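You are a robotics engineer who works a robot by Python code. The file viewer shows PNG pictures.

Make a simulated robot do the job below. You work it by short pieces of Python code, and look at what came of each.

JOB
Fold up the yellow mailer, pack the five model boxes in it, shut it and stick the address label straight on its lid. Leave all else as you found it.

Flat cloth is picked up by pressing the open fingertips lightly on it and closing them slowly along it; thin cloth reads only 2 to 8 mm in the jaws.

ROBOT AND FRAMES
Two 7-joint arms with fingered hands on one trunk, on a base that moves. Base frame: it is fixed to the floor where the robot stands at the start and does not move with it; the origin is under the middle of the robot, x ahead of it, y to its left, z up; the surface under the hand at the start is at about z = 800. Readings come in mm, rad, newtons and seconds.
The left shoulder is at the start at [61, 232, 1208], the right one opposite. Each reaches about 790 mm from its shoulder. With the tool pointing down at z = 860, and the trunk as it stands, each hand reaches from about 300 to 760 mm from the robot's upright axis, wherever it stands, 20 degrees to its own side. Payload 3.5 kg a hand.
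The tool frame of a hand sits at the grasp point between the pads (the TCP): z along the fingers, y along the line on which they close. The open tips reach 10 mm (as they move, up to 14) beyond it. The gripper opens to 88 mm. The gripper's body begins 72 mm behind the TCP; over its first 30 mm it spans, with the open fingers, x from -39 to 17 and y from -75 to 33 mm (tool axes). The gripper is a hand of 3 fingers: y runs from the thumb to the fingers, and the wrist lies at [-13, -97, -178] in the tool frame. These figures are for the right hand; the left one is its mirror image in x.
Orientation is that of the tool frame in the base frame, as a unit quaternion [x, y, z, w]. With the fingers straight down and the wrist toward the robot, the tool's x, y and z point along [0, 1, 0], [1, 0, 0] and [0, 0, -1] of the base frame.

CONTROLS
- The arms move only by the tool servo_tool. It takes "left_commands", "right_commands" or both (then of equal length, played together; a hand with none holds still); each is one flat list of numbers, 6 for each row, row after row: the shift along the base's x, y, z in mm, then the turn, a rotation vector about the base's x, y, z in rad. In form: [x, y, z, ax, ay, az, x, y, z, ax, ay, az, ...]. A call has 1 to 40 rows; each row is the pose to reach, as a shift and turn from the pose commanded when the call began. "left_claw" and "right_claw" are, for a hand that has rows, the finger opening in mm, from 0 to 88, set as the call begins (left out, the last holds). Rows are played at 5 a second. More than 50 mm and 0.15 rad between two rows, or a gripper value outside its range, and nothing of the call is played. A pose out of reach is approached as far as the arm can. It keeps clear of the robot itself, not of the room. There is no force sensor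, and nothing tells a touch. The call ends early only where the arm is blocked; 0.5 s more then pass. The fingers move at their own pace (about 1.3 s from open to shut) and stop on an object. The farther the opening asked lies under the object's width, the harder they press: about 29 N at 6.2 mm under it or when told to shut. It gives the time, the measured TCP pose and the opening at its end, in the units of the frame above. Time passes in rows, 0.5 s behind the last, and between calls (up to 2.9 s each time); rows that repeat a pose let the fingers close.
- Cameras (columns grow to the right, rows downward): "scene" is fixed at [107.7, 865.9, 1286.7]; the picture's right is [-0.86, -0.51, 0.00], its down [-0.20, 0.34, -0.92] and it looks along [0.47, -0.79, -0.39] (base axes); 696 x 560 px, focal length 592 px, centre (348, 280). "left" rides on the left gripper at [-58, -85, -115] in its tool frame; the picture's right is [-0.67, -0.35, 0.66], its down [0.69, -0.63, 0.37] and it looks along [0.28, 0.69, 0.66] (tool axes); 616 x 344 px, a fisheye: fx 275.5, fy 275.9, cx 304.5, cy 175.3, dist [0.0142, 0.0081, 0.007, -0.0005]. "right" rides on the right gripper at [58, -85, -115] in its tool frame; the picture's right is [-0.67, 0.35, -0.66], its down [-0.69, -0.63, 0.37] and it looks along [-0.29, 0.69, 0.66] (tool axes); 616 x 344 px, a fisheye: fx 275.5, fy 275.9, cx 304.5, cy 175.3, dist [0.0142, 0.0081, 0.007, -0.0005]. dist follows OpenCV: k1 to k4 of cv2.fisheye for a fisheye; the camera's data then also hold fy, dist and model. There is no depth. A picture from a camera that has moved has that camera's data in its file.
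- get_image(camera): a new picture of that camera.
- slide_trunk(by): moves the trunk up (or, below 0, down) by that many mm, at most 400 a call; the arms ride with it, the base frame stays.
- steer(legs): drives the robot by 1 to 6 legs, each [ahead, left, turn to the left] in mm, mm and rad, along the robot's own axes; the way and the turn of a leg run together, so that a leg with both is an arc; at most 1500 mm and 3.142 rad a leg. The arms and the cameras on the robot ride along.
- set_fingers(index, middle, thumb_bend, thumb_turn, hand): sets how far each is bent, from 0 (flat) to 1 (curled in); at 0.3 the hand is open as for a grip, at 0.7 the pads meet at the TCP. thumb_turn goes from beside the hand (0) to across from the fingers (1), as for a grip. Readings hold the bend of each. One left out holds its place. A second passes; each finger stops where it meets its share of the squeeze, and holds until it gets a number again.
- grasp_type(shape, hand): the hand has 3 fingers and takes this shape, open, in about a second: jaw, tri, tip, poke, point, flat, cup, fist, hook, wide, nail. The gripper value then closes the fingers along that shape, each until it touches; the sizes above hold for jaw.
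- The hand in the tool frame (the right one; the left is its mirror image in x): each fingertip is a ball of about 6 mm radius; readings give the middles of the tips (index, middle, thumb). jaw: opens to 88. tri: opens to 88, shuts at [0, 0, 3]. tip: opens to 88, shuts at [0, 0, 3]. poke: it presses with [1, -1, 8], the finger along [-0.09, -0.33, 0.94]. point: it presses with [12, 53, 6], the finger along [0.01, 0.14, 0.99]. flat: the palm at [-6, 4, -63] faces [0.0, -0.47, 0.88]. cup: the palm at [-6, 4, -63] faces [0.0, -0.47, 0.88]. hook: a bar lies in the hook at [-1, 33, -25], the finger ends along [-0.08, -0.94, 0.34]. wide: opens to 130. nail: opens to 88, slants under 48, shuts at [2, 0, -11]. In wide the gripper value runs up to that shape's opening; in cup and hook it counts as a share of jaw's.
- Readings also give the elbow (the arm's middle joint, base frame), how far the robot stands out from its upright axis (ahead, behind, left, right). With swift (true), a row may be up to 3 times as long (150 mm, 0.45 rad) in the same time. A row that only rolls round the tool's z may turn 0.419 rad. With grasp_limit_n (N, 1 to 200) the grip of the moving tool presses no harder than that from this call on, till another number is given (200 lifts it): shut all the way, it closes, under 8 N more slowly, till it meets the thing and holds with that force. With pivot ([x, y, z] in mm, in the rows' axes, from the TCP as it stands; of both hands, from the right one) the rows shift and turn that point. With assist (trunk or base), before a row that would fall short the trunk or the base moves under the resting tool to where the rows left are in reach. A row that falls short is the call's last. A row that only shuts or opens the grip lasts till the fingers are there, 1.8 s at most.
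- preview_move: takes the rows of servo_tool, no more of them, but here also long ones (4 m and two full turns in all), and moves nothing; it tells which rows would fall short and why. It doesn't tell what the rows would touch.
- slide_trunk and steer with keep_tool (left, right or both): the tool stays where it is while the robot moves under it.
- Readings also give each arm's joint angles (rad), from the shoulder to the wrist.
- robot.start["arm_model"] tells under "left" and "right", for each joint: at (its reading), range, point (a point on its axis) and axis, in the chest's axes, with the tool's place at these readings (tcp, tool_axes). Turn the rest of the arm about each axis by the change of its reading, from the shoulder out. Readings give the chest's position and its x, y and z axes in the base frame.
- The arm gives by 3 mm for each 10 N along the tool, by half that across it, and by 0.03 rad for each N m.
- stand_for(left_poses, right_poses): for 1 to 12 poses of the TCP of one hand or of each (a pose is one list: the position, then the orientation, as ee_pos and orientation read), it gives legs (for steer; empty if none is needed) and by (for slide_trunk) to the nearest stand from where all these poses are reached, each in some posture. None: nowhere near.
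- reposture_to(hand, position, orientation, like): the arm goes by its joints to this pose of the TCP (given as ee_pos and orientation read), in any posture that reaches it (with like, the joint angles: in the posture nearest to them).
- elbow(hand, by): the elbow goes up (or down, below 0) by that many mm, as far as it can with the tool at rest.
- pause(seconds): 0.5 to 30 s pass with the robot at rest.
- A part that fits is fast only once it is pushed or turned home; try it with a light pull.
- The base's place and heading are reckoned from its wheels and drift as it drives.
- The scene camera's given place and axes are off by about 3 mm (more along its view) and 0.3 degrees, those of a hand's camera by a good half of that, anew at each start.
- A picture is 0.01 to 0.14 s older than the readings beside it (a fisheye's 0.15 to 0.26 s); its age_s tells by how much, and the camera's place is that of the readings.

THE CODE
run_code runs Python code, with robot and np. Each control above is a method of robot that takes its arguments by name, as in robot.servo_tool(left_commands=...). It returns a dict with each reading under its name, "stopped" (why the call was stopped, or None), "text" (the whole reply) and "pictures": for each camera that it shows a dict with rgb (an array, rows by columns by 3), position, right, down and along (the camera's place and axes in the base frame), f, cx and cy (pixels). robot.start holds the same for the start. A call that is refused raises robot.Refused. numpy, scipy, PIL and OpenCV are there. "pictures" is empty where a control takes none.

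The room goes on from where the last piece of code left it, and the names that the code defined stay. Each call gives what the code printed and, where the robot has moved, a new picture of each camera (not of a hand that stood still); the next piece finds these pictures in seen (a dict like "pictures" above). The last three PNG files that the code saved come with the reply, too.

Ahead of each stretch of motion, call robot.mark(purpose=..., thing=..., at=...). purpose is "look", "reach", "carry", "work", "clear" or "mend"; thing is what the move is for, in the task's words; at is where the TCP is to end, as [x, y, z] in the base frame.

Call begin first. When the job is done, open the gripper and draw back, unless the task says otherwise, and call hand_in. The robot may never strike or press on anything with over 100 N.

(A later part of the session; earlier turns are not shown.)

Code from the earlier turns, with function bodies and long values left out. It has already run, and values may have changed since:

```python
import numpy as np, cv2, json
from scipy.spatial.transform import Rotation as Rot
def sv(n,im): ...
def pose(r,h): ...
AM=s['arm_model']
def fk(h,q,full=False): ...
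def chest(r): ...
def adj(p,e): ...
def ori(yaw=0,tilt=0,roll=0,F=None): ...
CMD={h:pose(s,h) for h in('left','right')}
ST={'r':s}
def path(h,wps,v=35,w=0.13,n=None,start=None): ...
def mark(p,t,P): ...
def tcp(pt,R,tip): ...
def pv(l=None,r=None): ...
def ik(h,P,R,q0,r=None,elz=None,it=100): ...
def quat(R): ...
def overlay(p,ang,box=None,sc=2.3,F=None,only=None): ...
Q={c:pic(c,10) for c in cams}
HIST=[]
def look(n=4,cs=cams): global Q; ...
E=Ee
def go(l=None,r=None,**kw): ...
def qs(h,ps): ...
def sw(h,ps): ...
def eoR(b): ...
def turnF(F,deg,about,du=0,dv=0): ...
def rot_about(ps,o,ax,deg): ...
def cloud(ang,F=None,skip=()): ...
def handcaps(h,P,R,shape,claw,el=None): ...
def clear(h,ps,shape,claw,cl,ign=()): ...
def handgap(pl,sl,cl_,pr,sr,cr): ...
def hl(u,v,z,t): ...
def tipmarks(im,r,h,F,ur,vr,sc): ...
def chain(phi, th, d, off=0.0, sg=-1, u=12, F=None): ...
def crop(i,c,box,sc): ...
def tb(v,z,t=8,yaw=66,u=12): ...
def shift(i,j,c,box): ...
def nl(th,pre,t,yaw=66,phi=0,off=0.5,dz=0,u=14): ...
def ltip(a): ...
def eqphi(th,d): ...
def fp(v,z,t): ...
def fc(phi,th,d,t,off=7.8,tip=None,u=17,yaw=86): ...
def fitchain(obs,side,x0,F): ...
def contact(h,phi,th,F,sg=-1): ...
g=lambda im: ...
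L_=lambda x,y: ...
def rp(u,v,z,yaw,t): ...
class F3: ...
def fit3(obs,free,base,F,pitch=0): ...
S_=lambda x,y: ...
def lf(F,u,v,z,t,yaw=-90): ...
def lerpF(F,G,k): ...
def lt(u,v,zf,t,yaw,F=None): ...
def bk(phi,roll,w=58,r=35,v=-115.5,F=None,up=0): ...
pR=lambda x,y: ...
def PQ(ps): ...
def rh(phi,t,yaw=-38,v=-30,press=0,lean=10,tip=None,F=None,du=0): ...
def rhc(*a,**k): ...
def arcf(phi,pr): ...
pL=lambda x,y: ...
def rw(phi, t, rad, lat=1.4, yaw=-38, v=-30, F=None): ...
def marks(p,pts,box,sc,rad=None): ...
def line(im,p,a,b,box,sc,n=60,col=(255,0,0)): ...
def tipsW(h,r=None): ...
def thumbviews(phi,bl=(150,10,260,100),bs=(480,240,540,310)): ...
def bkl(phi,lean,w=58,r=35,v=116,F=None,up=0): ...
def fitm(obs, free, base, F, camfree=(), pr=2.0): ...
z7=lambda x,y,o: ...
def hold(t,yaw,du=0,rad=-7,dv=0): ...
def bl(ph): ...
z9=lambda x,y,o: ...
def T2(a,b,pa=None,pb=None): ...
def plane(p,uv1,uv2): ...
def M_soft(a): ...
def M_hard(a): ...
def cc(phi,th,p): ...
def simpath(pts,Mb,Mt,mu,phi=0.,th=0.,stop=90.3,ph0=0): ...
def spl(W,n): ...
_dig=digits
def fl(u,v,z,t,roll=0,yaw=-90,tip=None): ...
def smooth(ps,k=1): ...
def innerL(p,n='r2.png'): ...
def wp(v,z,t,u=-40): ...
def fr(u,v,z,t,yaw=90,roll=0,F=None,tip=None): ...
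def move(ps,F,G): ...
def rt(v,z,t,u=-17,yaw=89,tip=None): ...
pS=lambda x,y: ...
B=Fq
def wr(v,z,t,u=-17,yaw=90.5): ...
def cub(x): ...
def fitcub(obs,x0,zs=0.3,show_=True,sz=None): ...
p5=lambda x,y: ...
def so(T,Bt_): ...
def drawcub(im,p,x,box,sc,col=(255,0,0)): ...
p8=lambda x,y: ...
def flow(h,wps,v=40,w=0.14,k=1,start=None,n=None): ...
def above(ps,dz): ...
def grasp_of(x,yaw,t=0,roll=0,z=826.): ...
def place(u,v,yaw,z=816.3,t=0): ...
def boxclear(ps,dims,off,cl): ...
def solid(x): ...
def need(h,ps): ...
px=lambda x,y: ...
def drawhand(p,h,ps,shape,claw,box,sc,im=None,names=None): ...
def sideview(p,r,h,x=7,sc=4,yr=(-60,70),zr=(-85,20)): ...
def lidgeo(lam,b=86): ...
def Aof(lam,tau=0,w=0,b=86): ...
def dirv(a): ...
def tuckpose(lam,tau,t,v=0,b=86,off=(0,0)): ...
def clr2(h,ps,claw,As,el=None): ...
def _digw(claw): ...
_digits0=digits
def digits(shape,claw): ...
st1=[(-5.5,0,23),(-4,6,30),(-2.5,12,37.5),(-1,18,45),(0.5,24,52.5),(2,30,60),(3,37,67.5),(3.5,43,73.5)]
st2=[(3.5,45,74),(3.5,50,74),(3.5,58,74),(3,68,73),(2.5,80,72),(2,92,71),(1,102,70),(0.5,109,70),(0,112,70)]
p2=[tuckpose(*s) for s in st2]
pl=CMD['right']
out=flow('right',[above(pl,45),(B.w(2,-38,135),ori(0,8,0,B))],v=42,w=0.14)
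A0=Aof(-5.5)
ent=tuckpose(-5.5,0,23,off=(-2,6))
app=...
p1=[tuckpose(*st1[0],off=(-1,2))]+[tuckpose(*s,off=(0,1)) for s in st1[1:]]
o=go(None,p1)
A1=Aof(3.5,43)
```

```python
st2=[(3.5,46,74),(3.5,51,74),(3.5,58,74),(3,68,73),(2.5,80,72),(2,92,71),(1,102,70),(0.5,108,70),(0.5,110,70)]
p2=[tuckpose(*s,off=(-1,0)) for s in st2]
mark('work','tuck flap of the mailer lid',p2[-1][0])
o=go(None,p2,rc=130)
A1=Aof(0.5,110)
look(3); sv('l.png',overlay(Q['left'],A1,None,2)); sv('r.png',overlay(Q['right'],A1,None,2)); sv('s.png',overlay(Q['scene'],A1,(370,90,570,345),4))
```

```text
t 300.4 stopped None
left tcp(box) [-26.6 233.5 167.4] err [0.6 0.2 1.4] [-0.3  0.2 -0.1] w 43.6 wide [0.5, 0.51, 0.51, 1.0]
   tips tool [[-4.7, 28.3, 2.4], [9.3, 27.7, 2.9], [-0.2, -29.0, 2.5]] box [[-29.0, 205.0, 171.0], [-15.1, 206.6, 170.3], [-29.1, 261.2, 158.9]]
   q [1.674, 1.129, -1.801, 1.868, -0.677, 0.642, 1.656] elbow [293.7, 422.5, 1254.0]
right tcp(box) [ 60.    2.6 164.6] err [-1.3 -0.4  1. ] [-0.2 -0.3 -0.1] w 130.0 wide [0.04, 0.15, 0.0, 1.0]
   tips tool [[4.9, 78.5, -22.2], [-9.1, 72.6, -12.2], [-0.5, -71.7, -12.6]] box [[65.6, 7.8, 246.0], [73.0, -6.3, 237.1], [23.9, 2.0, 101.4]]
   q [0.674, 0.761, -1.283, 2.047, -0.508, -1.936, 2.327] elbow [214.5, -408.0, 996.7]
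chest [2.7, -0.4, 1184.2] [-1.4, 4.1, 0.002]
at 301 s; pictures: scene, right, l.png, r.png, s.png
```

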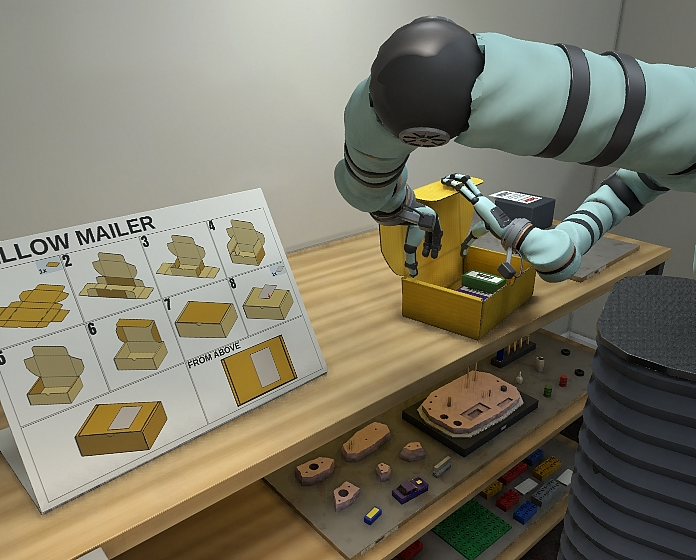

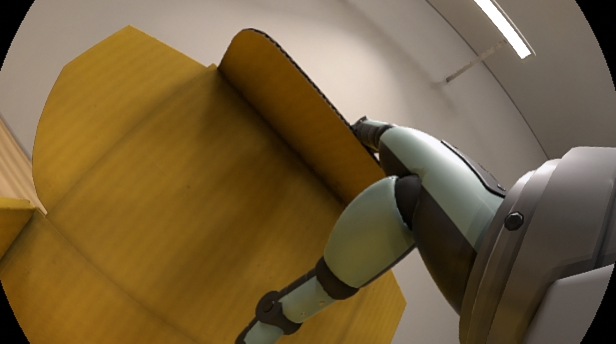

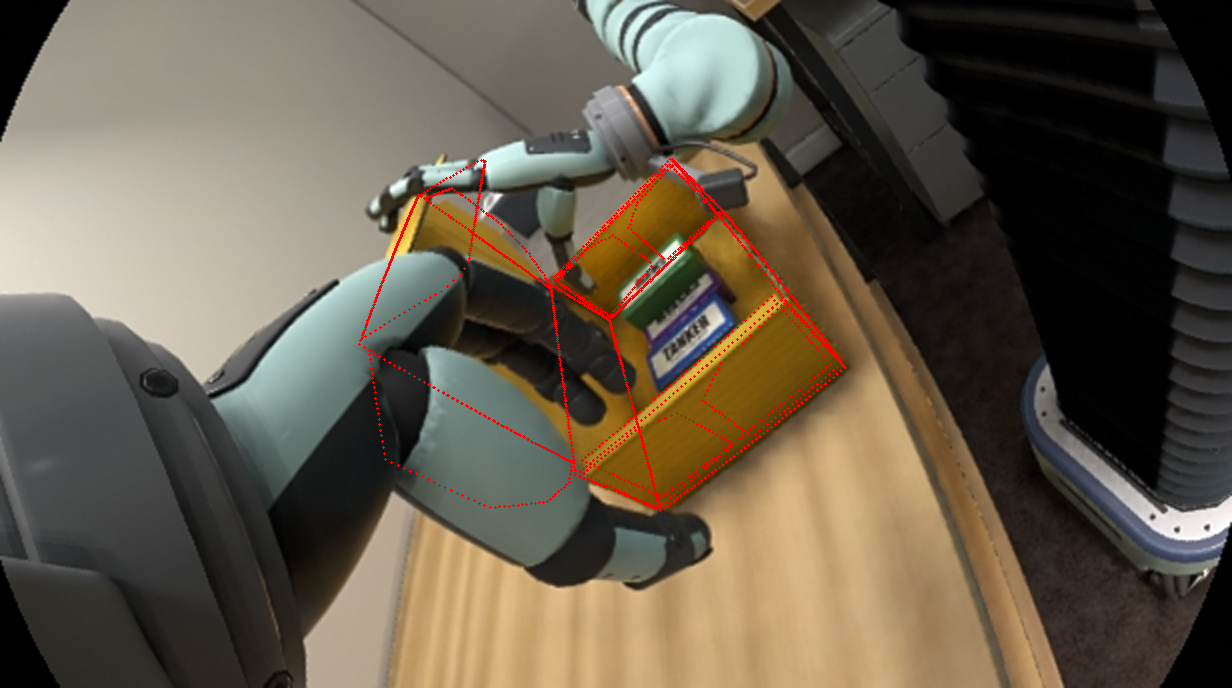

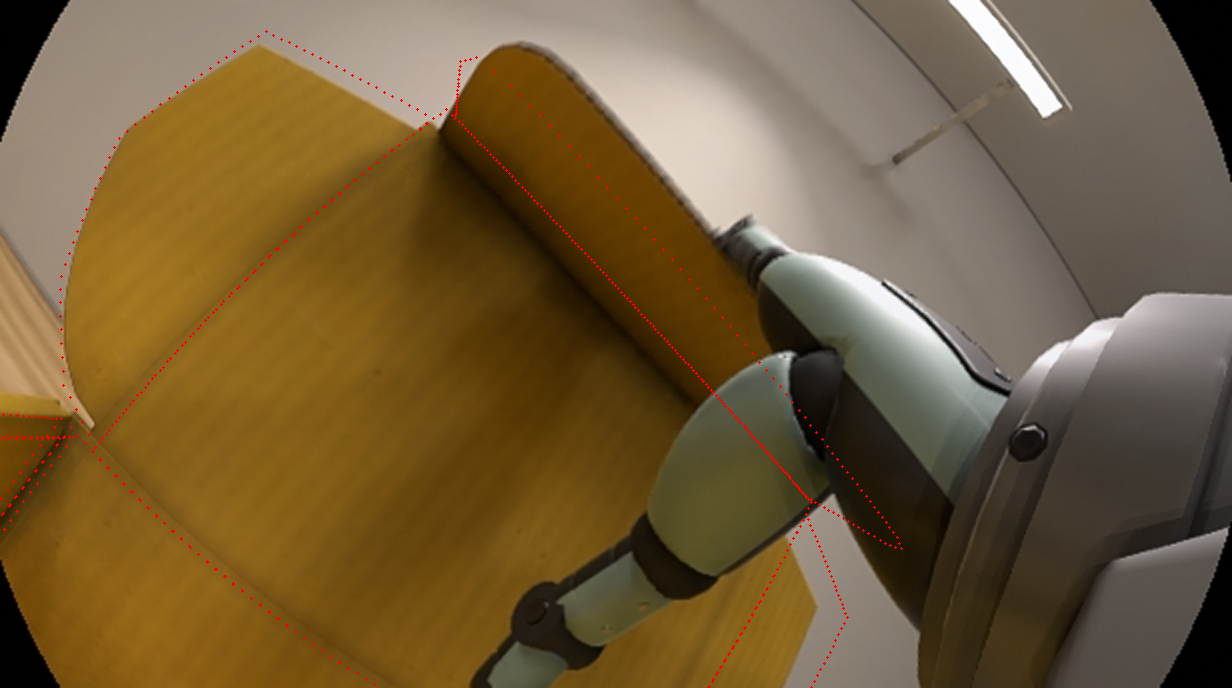

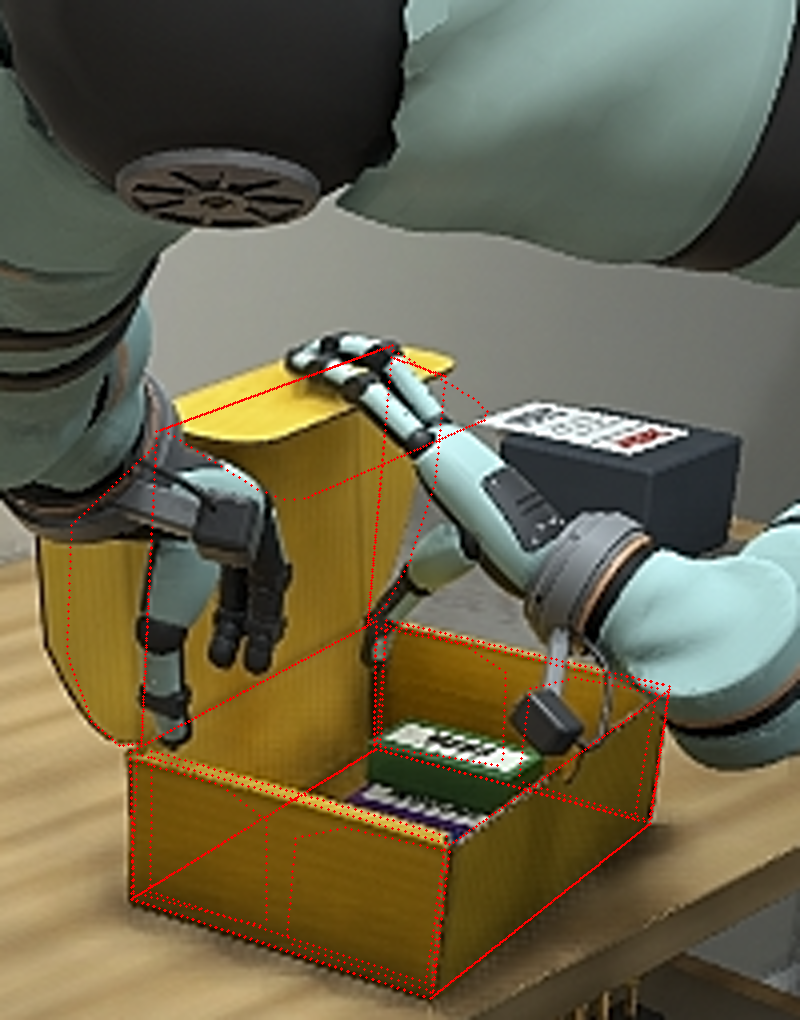

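```python
pr=Q['right']; ps_=Q['scene']
p2x=lambda x,y:(np.array([x,y])+.5)/2-.5
s4=lambda x,y:(np.array([x,y])+.5)/4-.5+[370,90]
obs=[(pr,p2x(259,45),'wL',4),(pr,p2x(127,130),'wL',3),(pr,p2x(432,123),'lid',2),(pr,p2x(817,607),'wR',4),(ps_,s4(45,645),'wL',3),(ps_,s4(433,998),'f',3),(ps_,s4(653,822),'f',0),(ps_,s4(131,900),'b',3),(ps_,s4(445,351),'t',3),(ps_,s4(243,443),'t',5)]
an,G,_=fitm(obs[:8],{'lid':-4},Aof(0,90),B)
lam=an['lid']-4
ims=[]
for tau in (88,95,102):
    ims.append(overlay(ps_,Aof(lam,tau),(400,160,500,225),4,only=['t','lid']))
    ims.append(overlay(pr,Aof(lam,tau),(200,10,400,140),2,only=['t','lid']))
sv('s.png',np.vstack([np.hstack(ims[i:i+2]) for i in(0,2,4)])); print(lam)
```

```text
{'lid': -1.2} frame [1.1 1.4 1. ] cams [] 
res [ 0.4 -0.4 -5.   4.2 -1.3  0.2  0.9  1.   2.3  2.1  0.2 -0.1 -2.5  0.2  0.2  0.1]
-5.1825388455496215
at 301 s; pictures: s.png
```

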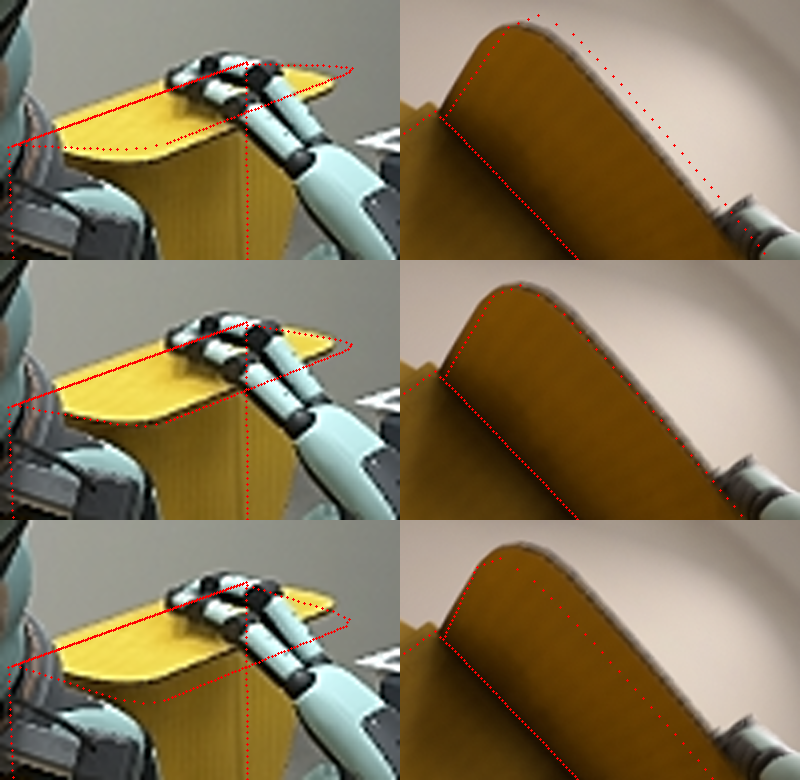

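```python
def tuckpush(lam,tau,t,r,tip,v=0,b=86):
    H,C=lidgeo(lam,b); e=C+r*dirv(lam+tau)+7.5*dirv(lam+tau-90)
    return tcp(B.w(e[0],v,e[1]),ori(0,t,0,B),tip)
st3=[(-5,96,69,38),(-4.5,99,68,45),(-4,104,66,46),(-3,110,64,46),(-2,117,62,46),(-1.5,122,61,46)]
p3=[tuckpush(*s,(-2,56,-1)) for s in st3]
for s,p,c in zip(st3,p3,clr2('right',p3,100,[Aof(s[0],s[1]) for s in st3])): print(s,np.round(B.l(p[0])),np.round(B.l(p[0]+p[1]@[-13,-97,-178])),list(c.items())[:5])
t=pv(None,p3); print(t)
if 'every row' in t:
    mark('work','tuck flap of the mailer lid',p3[-1][0])
    o=go(None,p3,rc=100)
    A1=Aof(-1.5,122)
    look(3); sv('l.png',overlay(Q['left'],A1,None,2)); sv('r.png',overlay(Q['right'],A1,None,2)); sv('s.png',overlay(Q['scene'],A1,(370,90,570,345),4))
```

```text
(-5, 96, 69, 38) [ 38.   2. 175.] [-163.  -11.  149.] [('ix1', (-2, 't')), ('md1', (-2, 't')), ('ix2', (2, 't')), ('md2', (2, 't')), ('palm1', (28, 't'))]
(-4.5, 99, 68, 45) [ 28.   2. 173.] [-173.  -11.  150.] [('ix1', (-2, 't')), ('md1', (-1, 't')), ('ix2', (7, 't')), ('md2', (7, 't')), ('palm1', (36, 't'))]
(-4, 104, 66, 46) [ 24.   2. 169.] [-178.  -11.  153.] [('ix1', (-2, 't')), ('md1', (-2, 't')), ('ix2', (10, 't')), ('md2', (10, 't')), ('palm1', (38, 't'))]
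(-3, 110, 64, 46) [ 20.   2. 165.] [-183.  -11.  155.] [('ix1', (-2, 't')), ('md1', (-2, 't')), ('ix2', (14, 't')), ('md2', (14, 't')), ('palm1', (41, 't'))]
(-2, 117, 62, 46) [ 17.   2. 159.] [-186.  -11.  157.] [('ix1', (-2, 't')), ('md1', (-2, 't')), ('ix2', (17, 't')), ('md2', (17, 't')), ('palm1', (44, 't'))]
(-1.5, 122, 61, 46) [ 16.   2. 155.] [-186.  -11.  157.] [('ix1', (-2, 't')), ('md1', (-2, 't')), ('ix2', (20, 't')), ('md2', (20, 't')), ('palm1', (46, 't'))]
every row is in reach
t 302.6 stopped None
left tcp(box) [-26.4 233.6 167.2] err [0.8 0.3 1.2] [-0.3  0.2 -0. ] w 43.6 wide [0.5, 0.51, 0.51, 1.0]
   tips tool [[-4.7, 28.3, 2.4], [9.3, 27.7, 2.9], [-0.2, -29.0, 2.5]] box [[-28.8, 205.1, 170.8], [-14.8, 206.8, 170.1], [-29.0, 261.3, 158.7]]
   q [1.672, 1.127, -1.801, 1.864, -0.677, 0.644, 1.655] elbow [293.7, 422.5, 1254.0]
right tcp(box) [ 16.    1.8 157.7] err [-0.2 -0.2  2.3] [-0.1 -0.8  0.3] w 85.6 wide [0.33, 0.29, 0.37, 0.98]
   tips tool [[5.5, 50.4, -0.3], [-9.9, 50.3, 0.9], [-0.6, -38.9, 2.9]] box [[39.6, 7.5, 202.2], [40.7, -7.9, 201.6], [0.2, 1.1, 122.1]]
   q [0.588, 0.761, -1.265, 2.224, -0.403, -1.993, 2.218] elbow [195.0, -413.9, 979.7]
chest [2.5, -0.2, 1184.5] [-1.4, 4.1, 0.002]
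at 303 s; pictures: scene, right, l.png, r.png, s.png
```

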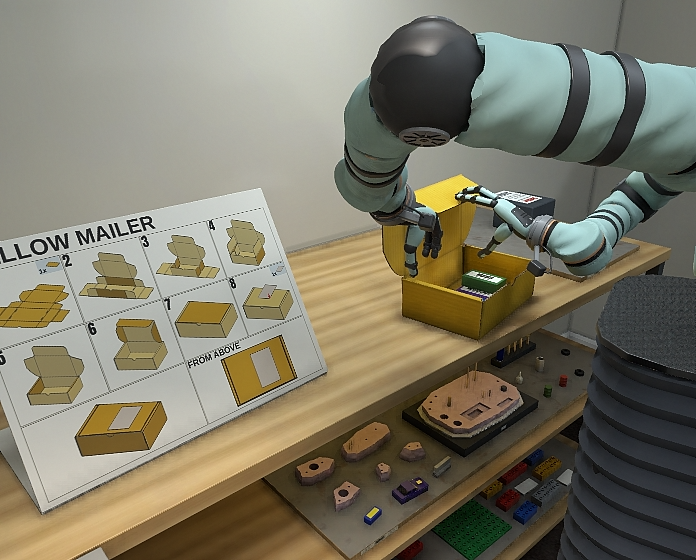

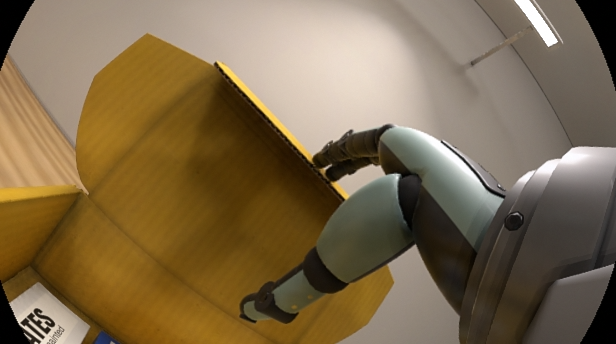

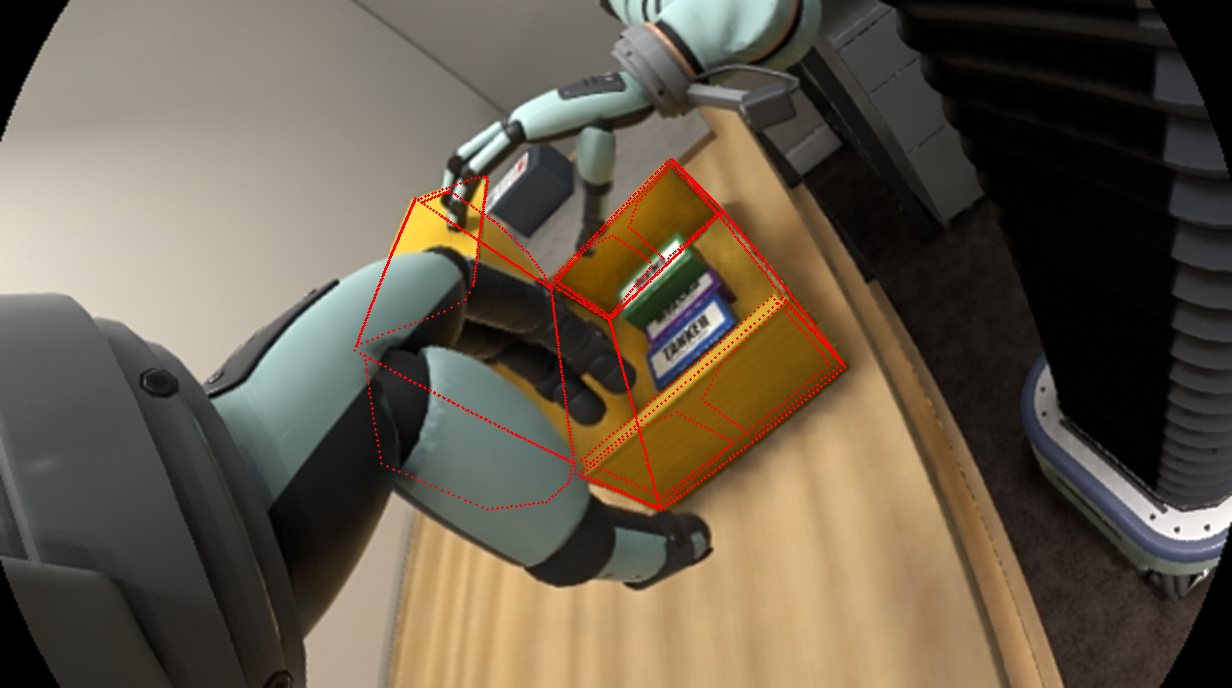

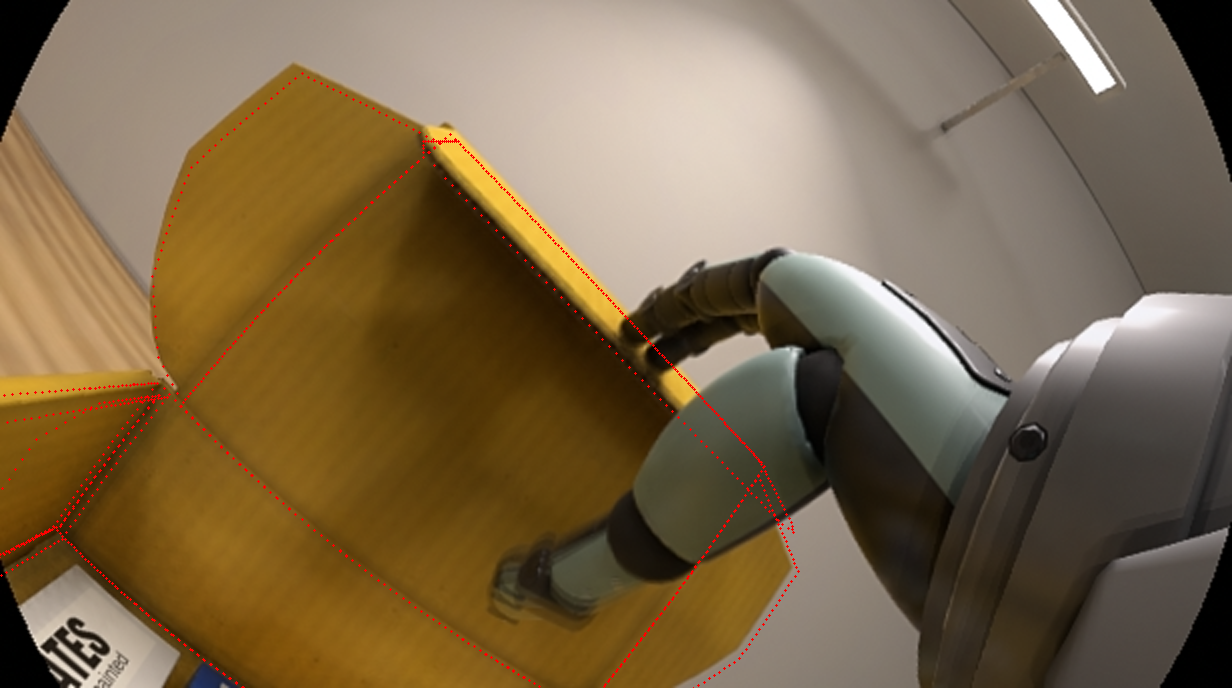

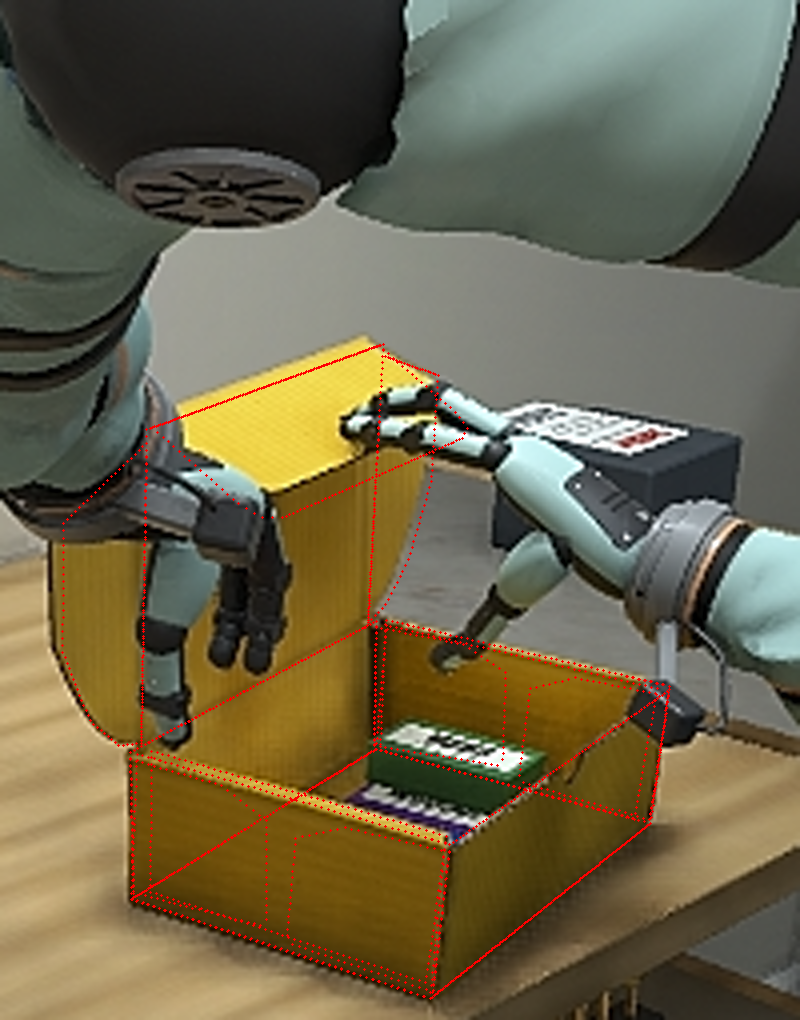

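```python
r,raw=HIST[-3]; print(r['clock'],r['right_grip_width'])
ims=[]
for cam,bx,sc in(('scene',(430,140,500,210),9),('left',(155,40,245,130),7)):
    p=adj(raw[cam],E[cam]); ims.append(np.hstack([marks(p,[],bx,sc),drawhand(p,'right',pose(r,'right'),'wide',22,bx,sc,names=['ix','th','md'])]))
sv('s.png',np.vstack(ims))
```

```text
298.0 25.0
at 303 s; pictures: s.png
```

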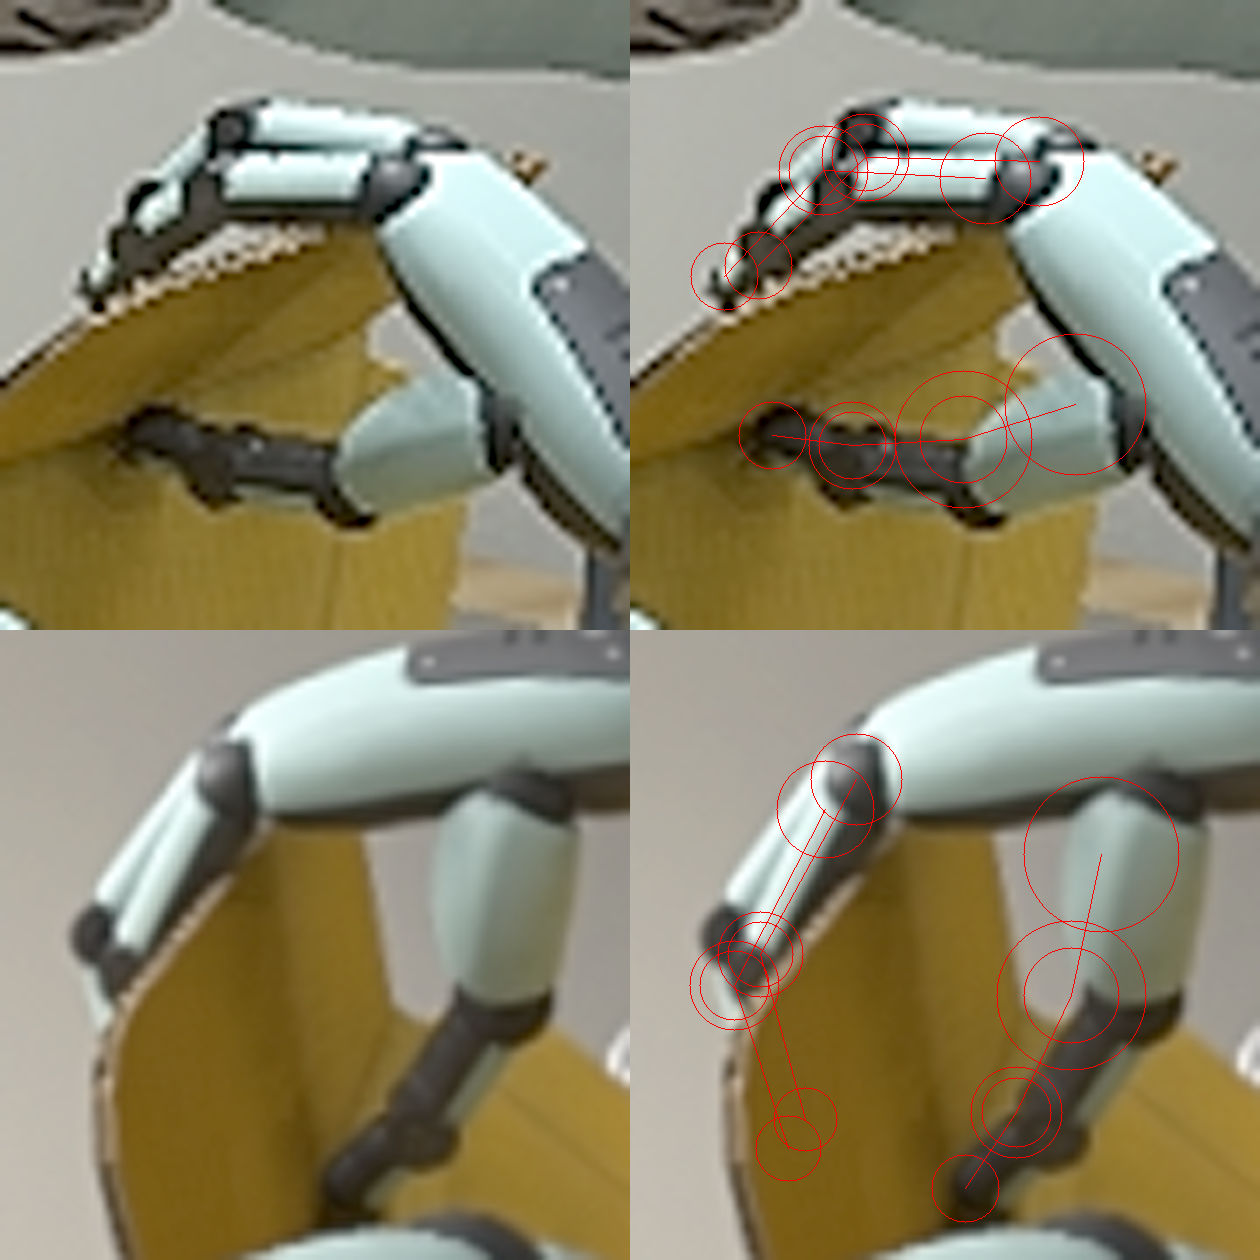

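```python
def sideR(h,psi,pitch=0,F=None):
    F=F or B; s=1 if h=='right' else -1; p=np.radians(psi)
    z=np.array([np.cos(p),s*np.sin(p),0]); y=np.array([np.sin(p),-s*np.cos(p),0]); R=np.stack([np.cross(y,z),y,z],1)
    return F.R@Rot.from_rotvec([0,np.radians(pitch),0]).as_matrix()@R
def wingpt(h,lam,s,d,w,off=0,b=86):
    H,C=lidgeo(lam,b); sg=-1 if h=='right' else 1; w=np.radians(w)
    n=d*np.sin(w)-off*np.cos(w); v=106.5+d*np.cos(w)+off*np.sin(w)
    e=H+s*dirv(lam)+n*dirv(lam+90); return B.w(e[0],sg*v,e[1])
def mx(h,p): return np.array(p,float)*([1,1,1] if h=='right' else [-1,1,1])
Cr2=(-2,29.5,-27); S0=106
def wpose(h,lam,w,psi,du=0,dv=0,pitch=0):
    P,R=tcp(wingpt(h,lam,S0,63,w),sideR(h,psi,pitch),mx(h,Cr2)); return P+B.R@np.array([du,dv*(1 if h=='left' else -1),0]),R
def ppose(h,lam,w,psi,d=31,pitch=0,s=None): return tcp(wingpt(h,lam,s or S0,d,w),sideR(h,psi,pitch),mx(h,(-2,0,3)))
sw1=[(-5,0,33),(-4.5,5,28.5),(-4,10,24),(-3,16,19),(-2.5,24,16),(-2,33,16),(-1.5,42,16),(-1,50,17),(-1,58,18)]
PW={h:[wpose(h,*s) for s in sw1] for h in('left','right')}
for s,p,c in zip(sw1,PW['right'],clr2('right',PW['right'],46,[Aof(s[0],52,s[1]) for s in sw1])): print(s,np.round(B.l(p[0])),np.round(B.l(p[0]+p[1]@[-13,-97,-178])),list(c.items())[:6])
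tl=[0,7,15,23,31,39,46]
PT={h:[ppose(h,l,96,18) for l in tl] for h in('left','right')}
for s,p,c in zip(tl,PT['right'],clr2('right',PT['right'],3,[Aof(l,52,96) for l in tl])): print(s,np.round(B.l(p[0])),np.round(B.l(p[0]+p[1]@[-13,-97,-178])),list(c.items())[:6])
print(handgap(PW['left']+PT['left'],'wide',46,PW['right']+PT['right'],'wide',46))
for h in('left','right'):
    print(h,np.degrees(Rot.from_matrix(PW[h][0][1]@CMD[h][1].T).as_rotvec()),sw(h,PW[h]+PT[h]))
    print(robot.stand_for(**{h+'_poses':PQ([PW[h][0],PW[h][-1],PT[h][-1]])})['text'])
```

```text
(-5, 0, 33) [  98. -130.  181.] [-104. -146.  168.] [('ix2', (-1, 'wR')), ('th1', (-1, 'lid')), ('md2', (-1, 'wR')), ('ix1', (0, 'wR')), ('md1', (1, 'wR')), ('th2', (13, 'wR'))]
(-4.5, 5, 28.5) [  95. -130.  181.] [-108. -130.  168.] [('ix2', (-1, 'wR')), ('md2', (-1, 'wR')), ('ix1', (0, 'wR')), ('th1', (0, 'lid')), ('md1', (1, 'wR')), ('th2', (13, 'wR'))]
(-4, 10, 24) [  91. -131.  182.] [-111. -114.  169.] [('ix2', (-1, 'wR')), ('md2', (-1, 'wR')), ('ix1', (0, 'wR')), ('th1', (0, 'lid')), ('md1', (1, 'wR')), ('th2', (14, 'wR'))]
(-3, 16, 19) [  86. -130.  182.] [-114.  -97.  169.] [('ix2', (-1, 'wR')), ('md2', (-1, 'wR')), ('ix1', (1, 'wR')), ('th1', (1, 'lid')), ('md1', (1, 'wR')), ('th2', (15, 'wR'))]
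(-2.5, 24, 16) [  79. -128.  182.] [-119.  -84.  169.] [('ix2', (-1, 'wR')), ('md2', (-1, 'wR')), ('ix1', (1, 'wR')), ('md1', (1, 'wR')), ('th1', (5, 'lid')), ('th2', (19, 'wR'))]
(-2, 33, 16) [  69. -124.  182.] [-129.  -79.  169.] [('ix2', (-1, 'wR')), ('md2', (-1, 'wR')), ('ix1', (1, 'wR')), ('md1', (1, 'wR')), ('th1', (14, 'lid')), ('palm2', (24, 'wR'))]
(-1.5, 42, 16) [  61. -118.  182.] [-137.  -73.  169.] [('ix2', (-1, 'wR')), ('md2', (-1, 'wR')), ('ix1', (1, 'wR')), ('md1', (1, 'wR')), ('th1', (22, 'lid')), ('palm2', (24, 'wR'))]
(-1, 50, 17) [  53. -111.  182.] [-146.  -70.  169.] [('ix2', (-1, 'wR')), ('md2', (-1, 'wR')), ('ix1', (1, 'wR')), ('md1', (1, 'wR')), ('palm2', (24, 'wR')), ('palm1', (25, 'wR'))]
(-1, 58, 18) [  47. -103.  182.] [-152.  -66.  169.] [('ix1', (-2, 'wR')), ('md1', (-2, 'wR')), ('ix2', (-1, 'wR')), ('md2', (-1, 'wR')), ('palm2', (24, 'wR')), ('palm1', (25, 'wR'))]
0 [  48. -104.  181.] [-151.  -67.  168.] [('th2', (-6, 'wR')), ('th1', (-2, 'wR')), ('ix1', (-1, 'wR')), ('md1', (-1, 'wR')), ('th3', (2, 'wR')), ('ix2', (28, 'wR'))]
7 [  36. -104.  177.] [-164.  -67.  164.] [('th2', (-6, 'wR')), ('ix1', (-2, 'wR')), ('th1', (-2, 'wR')), ('md1', (-2, 'wR')), ('th3', (1, 'wR')), ('ix2', (28, 'wR'))]
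15 [  22. -104.  170.] [-177.  -67.  157.] [('th2', (-6, 'wR')), ('ix1', (-2, 'wR')), ('th1', (-2, 'wR')), ('th3', (-1, 'wR')), ('md1', (-1, 'wR')), ('ix2', (28, 'wR'))]
23 [   9. -104.  161.] [-190.  -67.  148.] [('th2', (-7, 'wR')), ('ix1', (-2, 'wR')), ('th1', (-2, 'wR')), ('th3', (-2, 'wR')), ('md1', (-1, 'wR')), ('ix2', (28, 'wR'))]
31 [  -2. -104.  150.] [-201.  -67.  137.] [('th2', (-5, 'wR')), ('ix1', (-2, 'wR')), ('th1', (-2, 'wR')), ('th3', (-1, 'wR')), ('md1', (-1, 'wR')), ('ix2', (28, 'wR'))]
39 [ -11. -104.  138.] [-211.  -67.  125.] [('th2', (-5, 'wR')), ('ix1', (-2, 'wR')), ('th1', (-2, 'wR')), ('md1', (-1, 'wR')), ('th3', (2, 'wR')), ('ix2', (28, 'wR'))]
46 [ -18. -104.  127.] [-218.  -67.  114.] [('th2', (-4, 'wR')), ('ix1', (-2, 'wR')), ('th1', (-2, 'wR')), ('md1', (-1, 'wR')), ('th3', (5, 'wR')), ('palm2', (23, 'sR'))]
[(195, 'th1', 'th1'), (168, 'wrist', 'wrist'), (137, 'wrist', 'wrist'), (101, 'wrist', 'wrist'), (76, 'wrist', 'wrist'), (67, 'wrist', 'wrist'), (55, 'wrist', 'wrist'), (48, 'wrist', 'wrist'), (40, 'wrist', 'wrist'), (42, 'wrist', 'wrist'), (42, 'wrist', 'wrist'), (42, 'wrist', 'wrist'), (42, 'wrist', 'wrist'), (42, 'wrist', 'wrist'), (42, 'wrist', 'wrist'), (42, 'wrist', 'wrist')]
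left [-94.90884309  51.25970168  97.67151002] [428. 431. 436. 443. 446. 442. 439. 436. 434. 435. 430. 425. 423. 424. 426. 430.]
legs: []
by: -100.0
right [89.46090504 -9.97214759  3.14147762] [337. 334. 333. 333. 331. 325. 321. 316. 313. 314. 309. 306. 306. 309. 315. 322.]
legs: []
by: 0.0
at 303 s; pictures: scene
```

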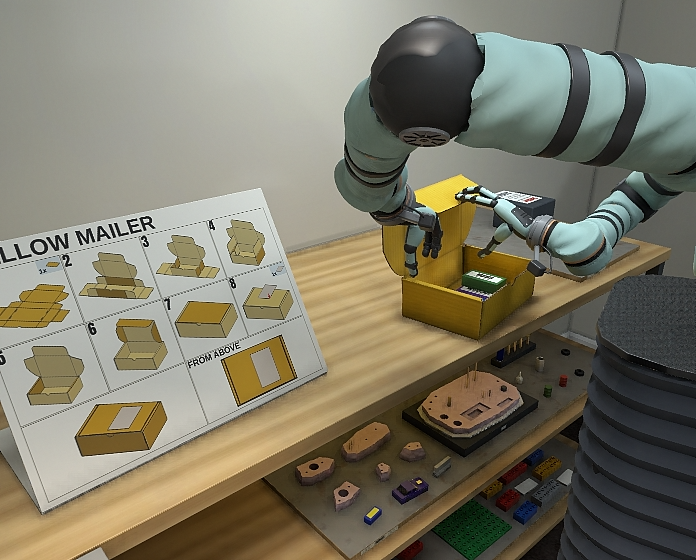

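```python
for pitch in (0,15,30):
    out_={}
    for h in('left','right'):
        pre=wpose(h,-5,0,40,du=-10,dv=70,pitch=pitch)
        seq=[pre]+[wpose(h,*s,pitch=pitch) for s in sw1[::2]]+[ppose(h,l,96,18,pitch=pitch) for l in (15,31,46)]
        if h=='right': seq=[(B.w(-20,-120,230),seq[0][1])]+seq
        out_[h]=seq
        print(pitch,h,pv(seq if h=='left' else None,seq if h=='right' else None)[:700])
        ps=path(h,seq,v=40,w=0.14); q=qs(h,ps); print(len(ps)); print(np.round(q[[len(q)//3,len(q)//2,2*len(q)//3,-6,-1]],2))
```

```text
0 left left hand would fall short: row 4, 5, 6, 7, 8, 9 (row 4: the arm would meet the other arm; short by 9.0 mm and 0.105 rad; another posture of the arm reaches the last pose; with assist the robot looks for a place from which the rows are in reach)
25
[[ 0.72  1.   -0.95  1.85  0.11  0.17  1.56]
 [ 0.35  0.56 -0.53  1.89  0.19 -0.18  1.59]
 [ 0.16 -0.08 -0.27  1.89 -0.02 -0.42  1.65]
 [ 0.16 -0.4  -0.37  1.68 -1.1  -0.51  2.51]
 [-0.   -0.   -0.    0.   -0.   -0.    0.  ]]
0 right right hand would fall short: row 1, 10 (row 1: joint 4 at its end (1 is at the shoulder); short by 30.0 mm and 0.314 rad; another posture of the arm reaches the last pose; with assist the robot looks for a place from which the rows are in reach)
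22
[[ 0.05  0.98 -0.7   2.5  -0.5  -1.46  3.  ]
 [-0.29  0.73 -0.19  2.47 -0.47 -0.84  3.  ]
 [-0.14  0.72 -0.07  2.1  -0.5  -0.54  3.  ]
 [ 0.    0.47 -0.23  2.12 -0.55 -0.88  2.93]
 [-0.   -0.   -0.    0.   -0.   -0.    0.  ]]
15 left left hand would fall short: row 8, 9 (row 8: the arm would meet the other arm; short by 22.0 mm and 0.0 rad; the last pose is in reach with the trunk moved by -50.0 mm; with assist the robot looks for a place from which the rows are in reach)
26
[[ 0.9   1.1  -1.12  1.92  0.05  0.01  1.85]
 [ 0.49  0.71 -0.68  2.01  0.13 -0.57  2.12]
 [ 0.36  0.26 -0.5   2.    0.02 -1.02  2.38]
 [ 0.39 -0.14 -0.57  1.79 -0.44 -1.21  2.59]
 [ 0.05 -0.19 -0.88  1.83 -0.89 -1.4   2.92]]
15 right right hand would fall short: row 1, 2 (row 1: joint 4 at its end (1 is at the shoulder); short by 66.0 mm and 0.716 rad; another posture of the arm reaches the last pose; with assist the robot looks for a place from which the rows are in reach)
23
[[ 0.    0.   -0.    0.   -0.   -0.    0.  ]
 [-0.    0.   -0.    0.    0.   -0.    0.  ]
 [-0.09  0.8  -0.04  2.21  0.17 -0.88  2.68]
 [ 0.07  0.51 -0.19  2.23 -0.03 -1.25  2.73]
 [-0.22  0.34 -0.5   2.35 -0.59 -1.4   2.98]]
30 left left hand would fall short: row 7, 8, 9 (row 7: the arm would meet the robot's body; short by 4.0 mm and 0.0 rad; another posture of the arm reaches the last pose; with assist the robot looks for a place from which the rows are in reach)
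26
[[ 1.15  1.16 -1.38  1.97  0.   -0.12  2.15]
 [ 0.89  0.97 -1.08  2.07  0.26 -0.81  2.6 ]
 [ 0.8   0.7  -0.9   2.05  0.48 -1.41  3.  ]
 [ 0.73  0.16 -0.76  1.83  0.28 -1.81  3.  ]
 [ 0.31 -0.12 -0.92  1.91 -0.27 -1.97  3.  ]]
30 right right hand would fall short: row 1, 2 (row 1: joint 4 at its end (1 is at the shoulder); short by 75.0 mm and 0.855 rad; another posture of the arm reaches the last pose; with assist the robot looks for a place from which the rows are in reach)
23
[[ 0.    0.   -0.    0.    0.   -0.    0.  ]
 [-0.    0.    0.    0.    0.   -0.    0.  ]
 [ 0.03  0.53  0.23  2.24  0.77 -1.38  2.26]
 [ 0.18  0.32 -0.01  2.27  0.39 -1.62  2.45]
 [-0.14  0.23 -0.4   2.45 -0.19 -1.7   2.71]]
at 303 s; pictures: scene
```

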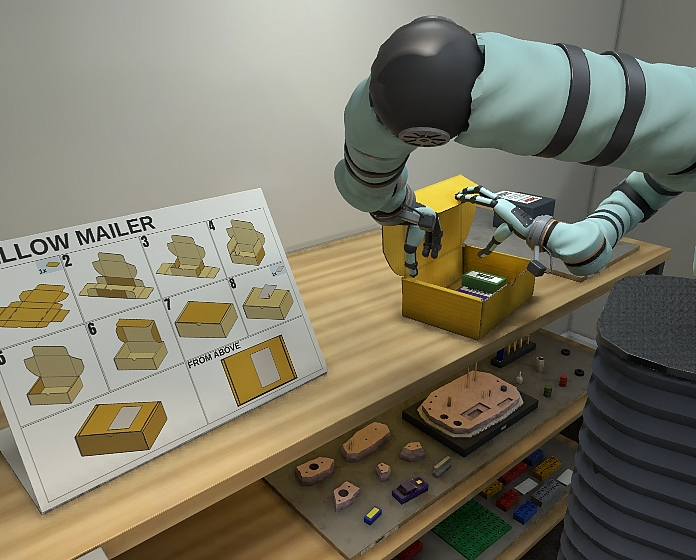

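```python
rg=np.array(AM['right']['range'])
def sols(h,P,R,n=40,r=None,seed=0):
    rs=np.random.RandomState(seed); out=[]
    for i in range(n):
        q0=np.array([rs.uniform(-.5,1.8),rs.uniform(0.1,1.5),rs.uniform(-2,1),rs.uniform(1,2.3),rs.uniform(-2.6,2.6),rs.uniform(-2,2),rs.uniform(-2.8,2.8)])
        q,ok,pts=ik(h,P,R,q0,r=r,it=60)
        if ok: out.append((float(np.min(np.r_[q-rg[:,0],rg[:,1]-q])),q,pts[3]))
    return sorted(out,key=lambda z:-z[0])
def swivel(h,P,R,q0,r=None,step=0.12,n=14):
    # walk along the null space both ways from q0
    c,Rc=chest(r or ST['r']); res=[]
    q0,ok,pts=ik(h,P,R,q0,r=r)
    if not ok: return []
    res=[(0,q0,pts[3])]
    for sg in(1,-1):
        q=q0.copy(); prev=None
        for k in range(n):
            p,rt,pt,ax=fk(h,q,True); J=np.vstack([np.cross(ax,p-pt).T/200,ax.T]); nv=np.linalg.svd(J)[2][-1]
            if prev is None: nv=nv*sg*np.sign(nv[1] if abs(nv[1])>1e-3 else 1)
            elif nv@prev<0: nv=-nv
            prev=nv; q2,ok,pts=ik(h,P,R,q+step*2*nv,r=r)
            if not ok or np.abs(q2-q).max()<0.03: break
            q=q2; res.append((sg*(k+1),q,pts[3]))
    return sorted(res,key=lambda z:z[0])
np.set_printoptions(linewidth=200,suppress=True)
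for h in('right','left'):
    for nm,p in(('start',wpose(h,-5,0,33)),('mid',wpose(h,-1,58,18)),('tilt',ppose(h,46,96,18))):
        S=sols(h,*p); S1=[s for s in S if s[1][5]<0.3 and s[1][6]>0 and s[1][1]<1.8]
        print(h,nm,'best',np.round(S[0][0],2),np.round(S[0][1],2),np.round(S[0][2]))
        if S1:
            for k,q,e in swivel(h,*p,S1[0][1])[::2]: print('    ',k,np.round(q,2),np.round(e))
```

```text
right start best 0.4 [-0.03  0.13  0.02  2.11 -0.31 -0.55  2.26] [  27. -281.  883.]
     -8 [ 0.09 -0.4   0.43  2.12  0.61 -0.56  0.93] [  61. -132.  900.]
     -6 [ 0.04 -0.3   0.33  2.11  0.43 -0.51  1.16] [  49. -159.  890.]
     -4 [ 0.   -0.16  0.22  2.11  0.17 -0.47  1.51] [  38. -198.  882.]
     -2 [-0.02 -0.02  0.12  2.11 -0.08 -0.49  1.88] [  30. -237.  880.]
     0 [-0.03  0.13  0.02  2.11 -0.31 -0.55  2.26] [  27. -281.  883.]
     2 [-0.03  0.32 -0.09  2.11 -0.47 -0.67  2.63] [  30. -333.  895.]
     4 [ 0.01  0.54 -0.24  2.11 -0.53 -0.85  2.97] [  43. -389.  920.]
right mid best 0.3 [ 0.    0.42 -0.47  2.22  1.68  1.37 -0.76] [  38. -349.  900.]
     -5 [-0.19 -0.4  -0.02  2.2  -0.88 -0.43  2.23] [  -7. -121.  907.]
     -3 [-0.18 -0.27 -0.09  2.2  -0.93 -0.56  2.43] [ -10. -155.  896.]
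     -1 [-0.14 -0.03 -0.21  2.21 -0.91 -0.83  2.71] [  -6. -224.  884.]
     1 [-0.08  0.21 -0.34  2.21 -0.81 -1.11  2.95] [  12. -293.  886.]
right tilt best 0.34 [-0.41 -0.02 -0.31  2.18  1.44  0.72 -0.41] [ -84. -219.  906.]
left start best 0.78 [ 0.9   0.4  -1.24  1.73  1.95  1.61 -0.46] [281. 295. 992.]
     -4 [ 0.17 -0.4  -0.33  1.69 -0.96 -0.44  2.34] [ 80. 113. 910.]
     -2 [ 0.24 -0.25 -0.45  1.7  -0.93 -0.62  2.57] [100. 151. 898.]
     0 [ 0.36 -0.05 -0.61  1.71 -0.82 -0.87  2.83] [138. 202. 896.]
     2 [ 0.46  0.08 -0.73  1.71 -0.72 -1.04  3.  ] [168. 233. 904.]
left mid best 0.59 [ 0.92  0.19 -1.34  1.69  1.56  2.26 -0.85] [276. 231. 979.]
     -1 [ 0.08 -0.4  -0.63  1.66 -1.38 -0.95  2.97] [ 56. 107. 911.]
     1 [ 0.14 -0.33 -0.68  1.66 -1.27 -1.06  3.  ] [ 70. 124. 904.]
left tilt best 0.56 [ 0.66  0.16 -1.39  1.72  1.32  2.24 -0.84] [213. 241. 927.]
at 303 s; pictures: none, as the robot has not moved
```

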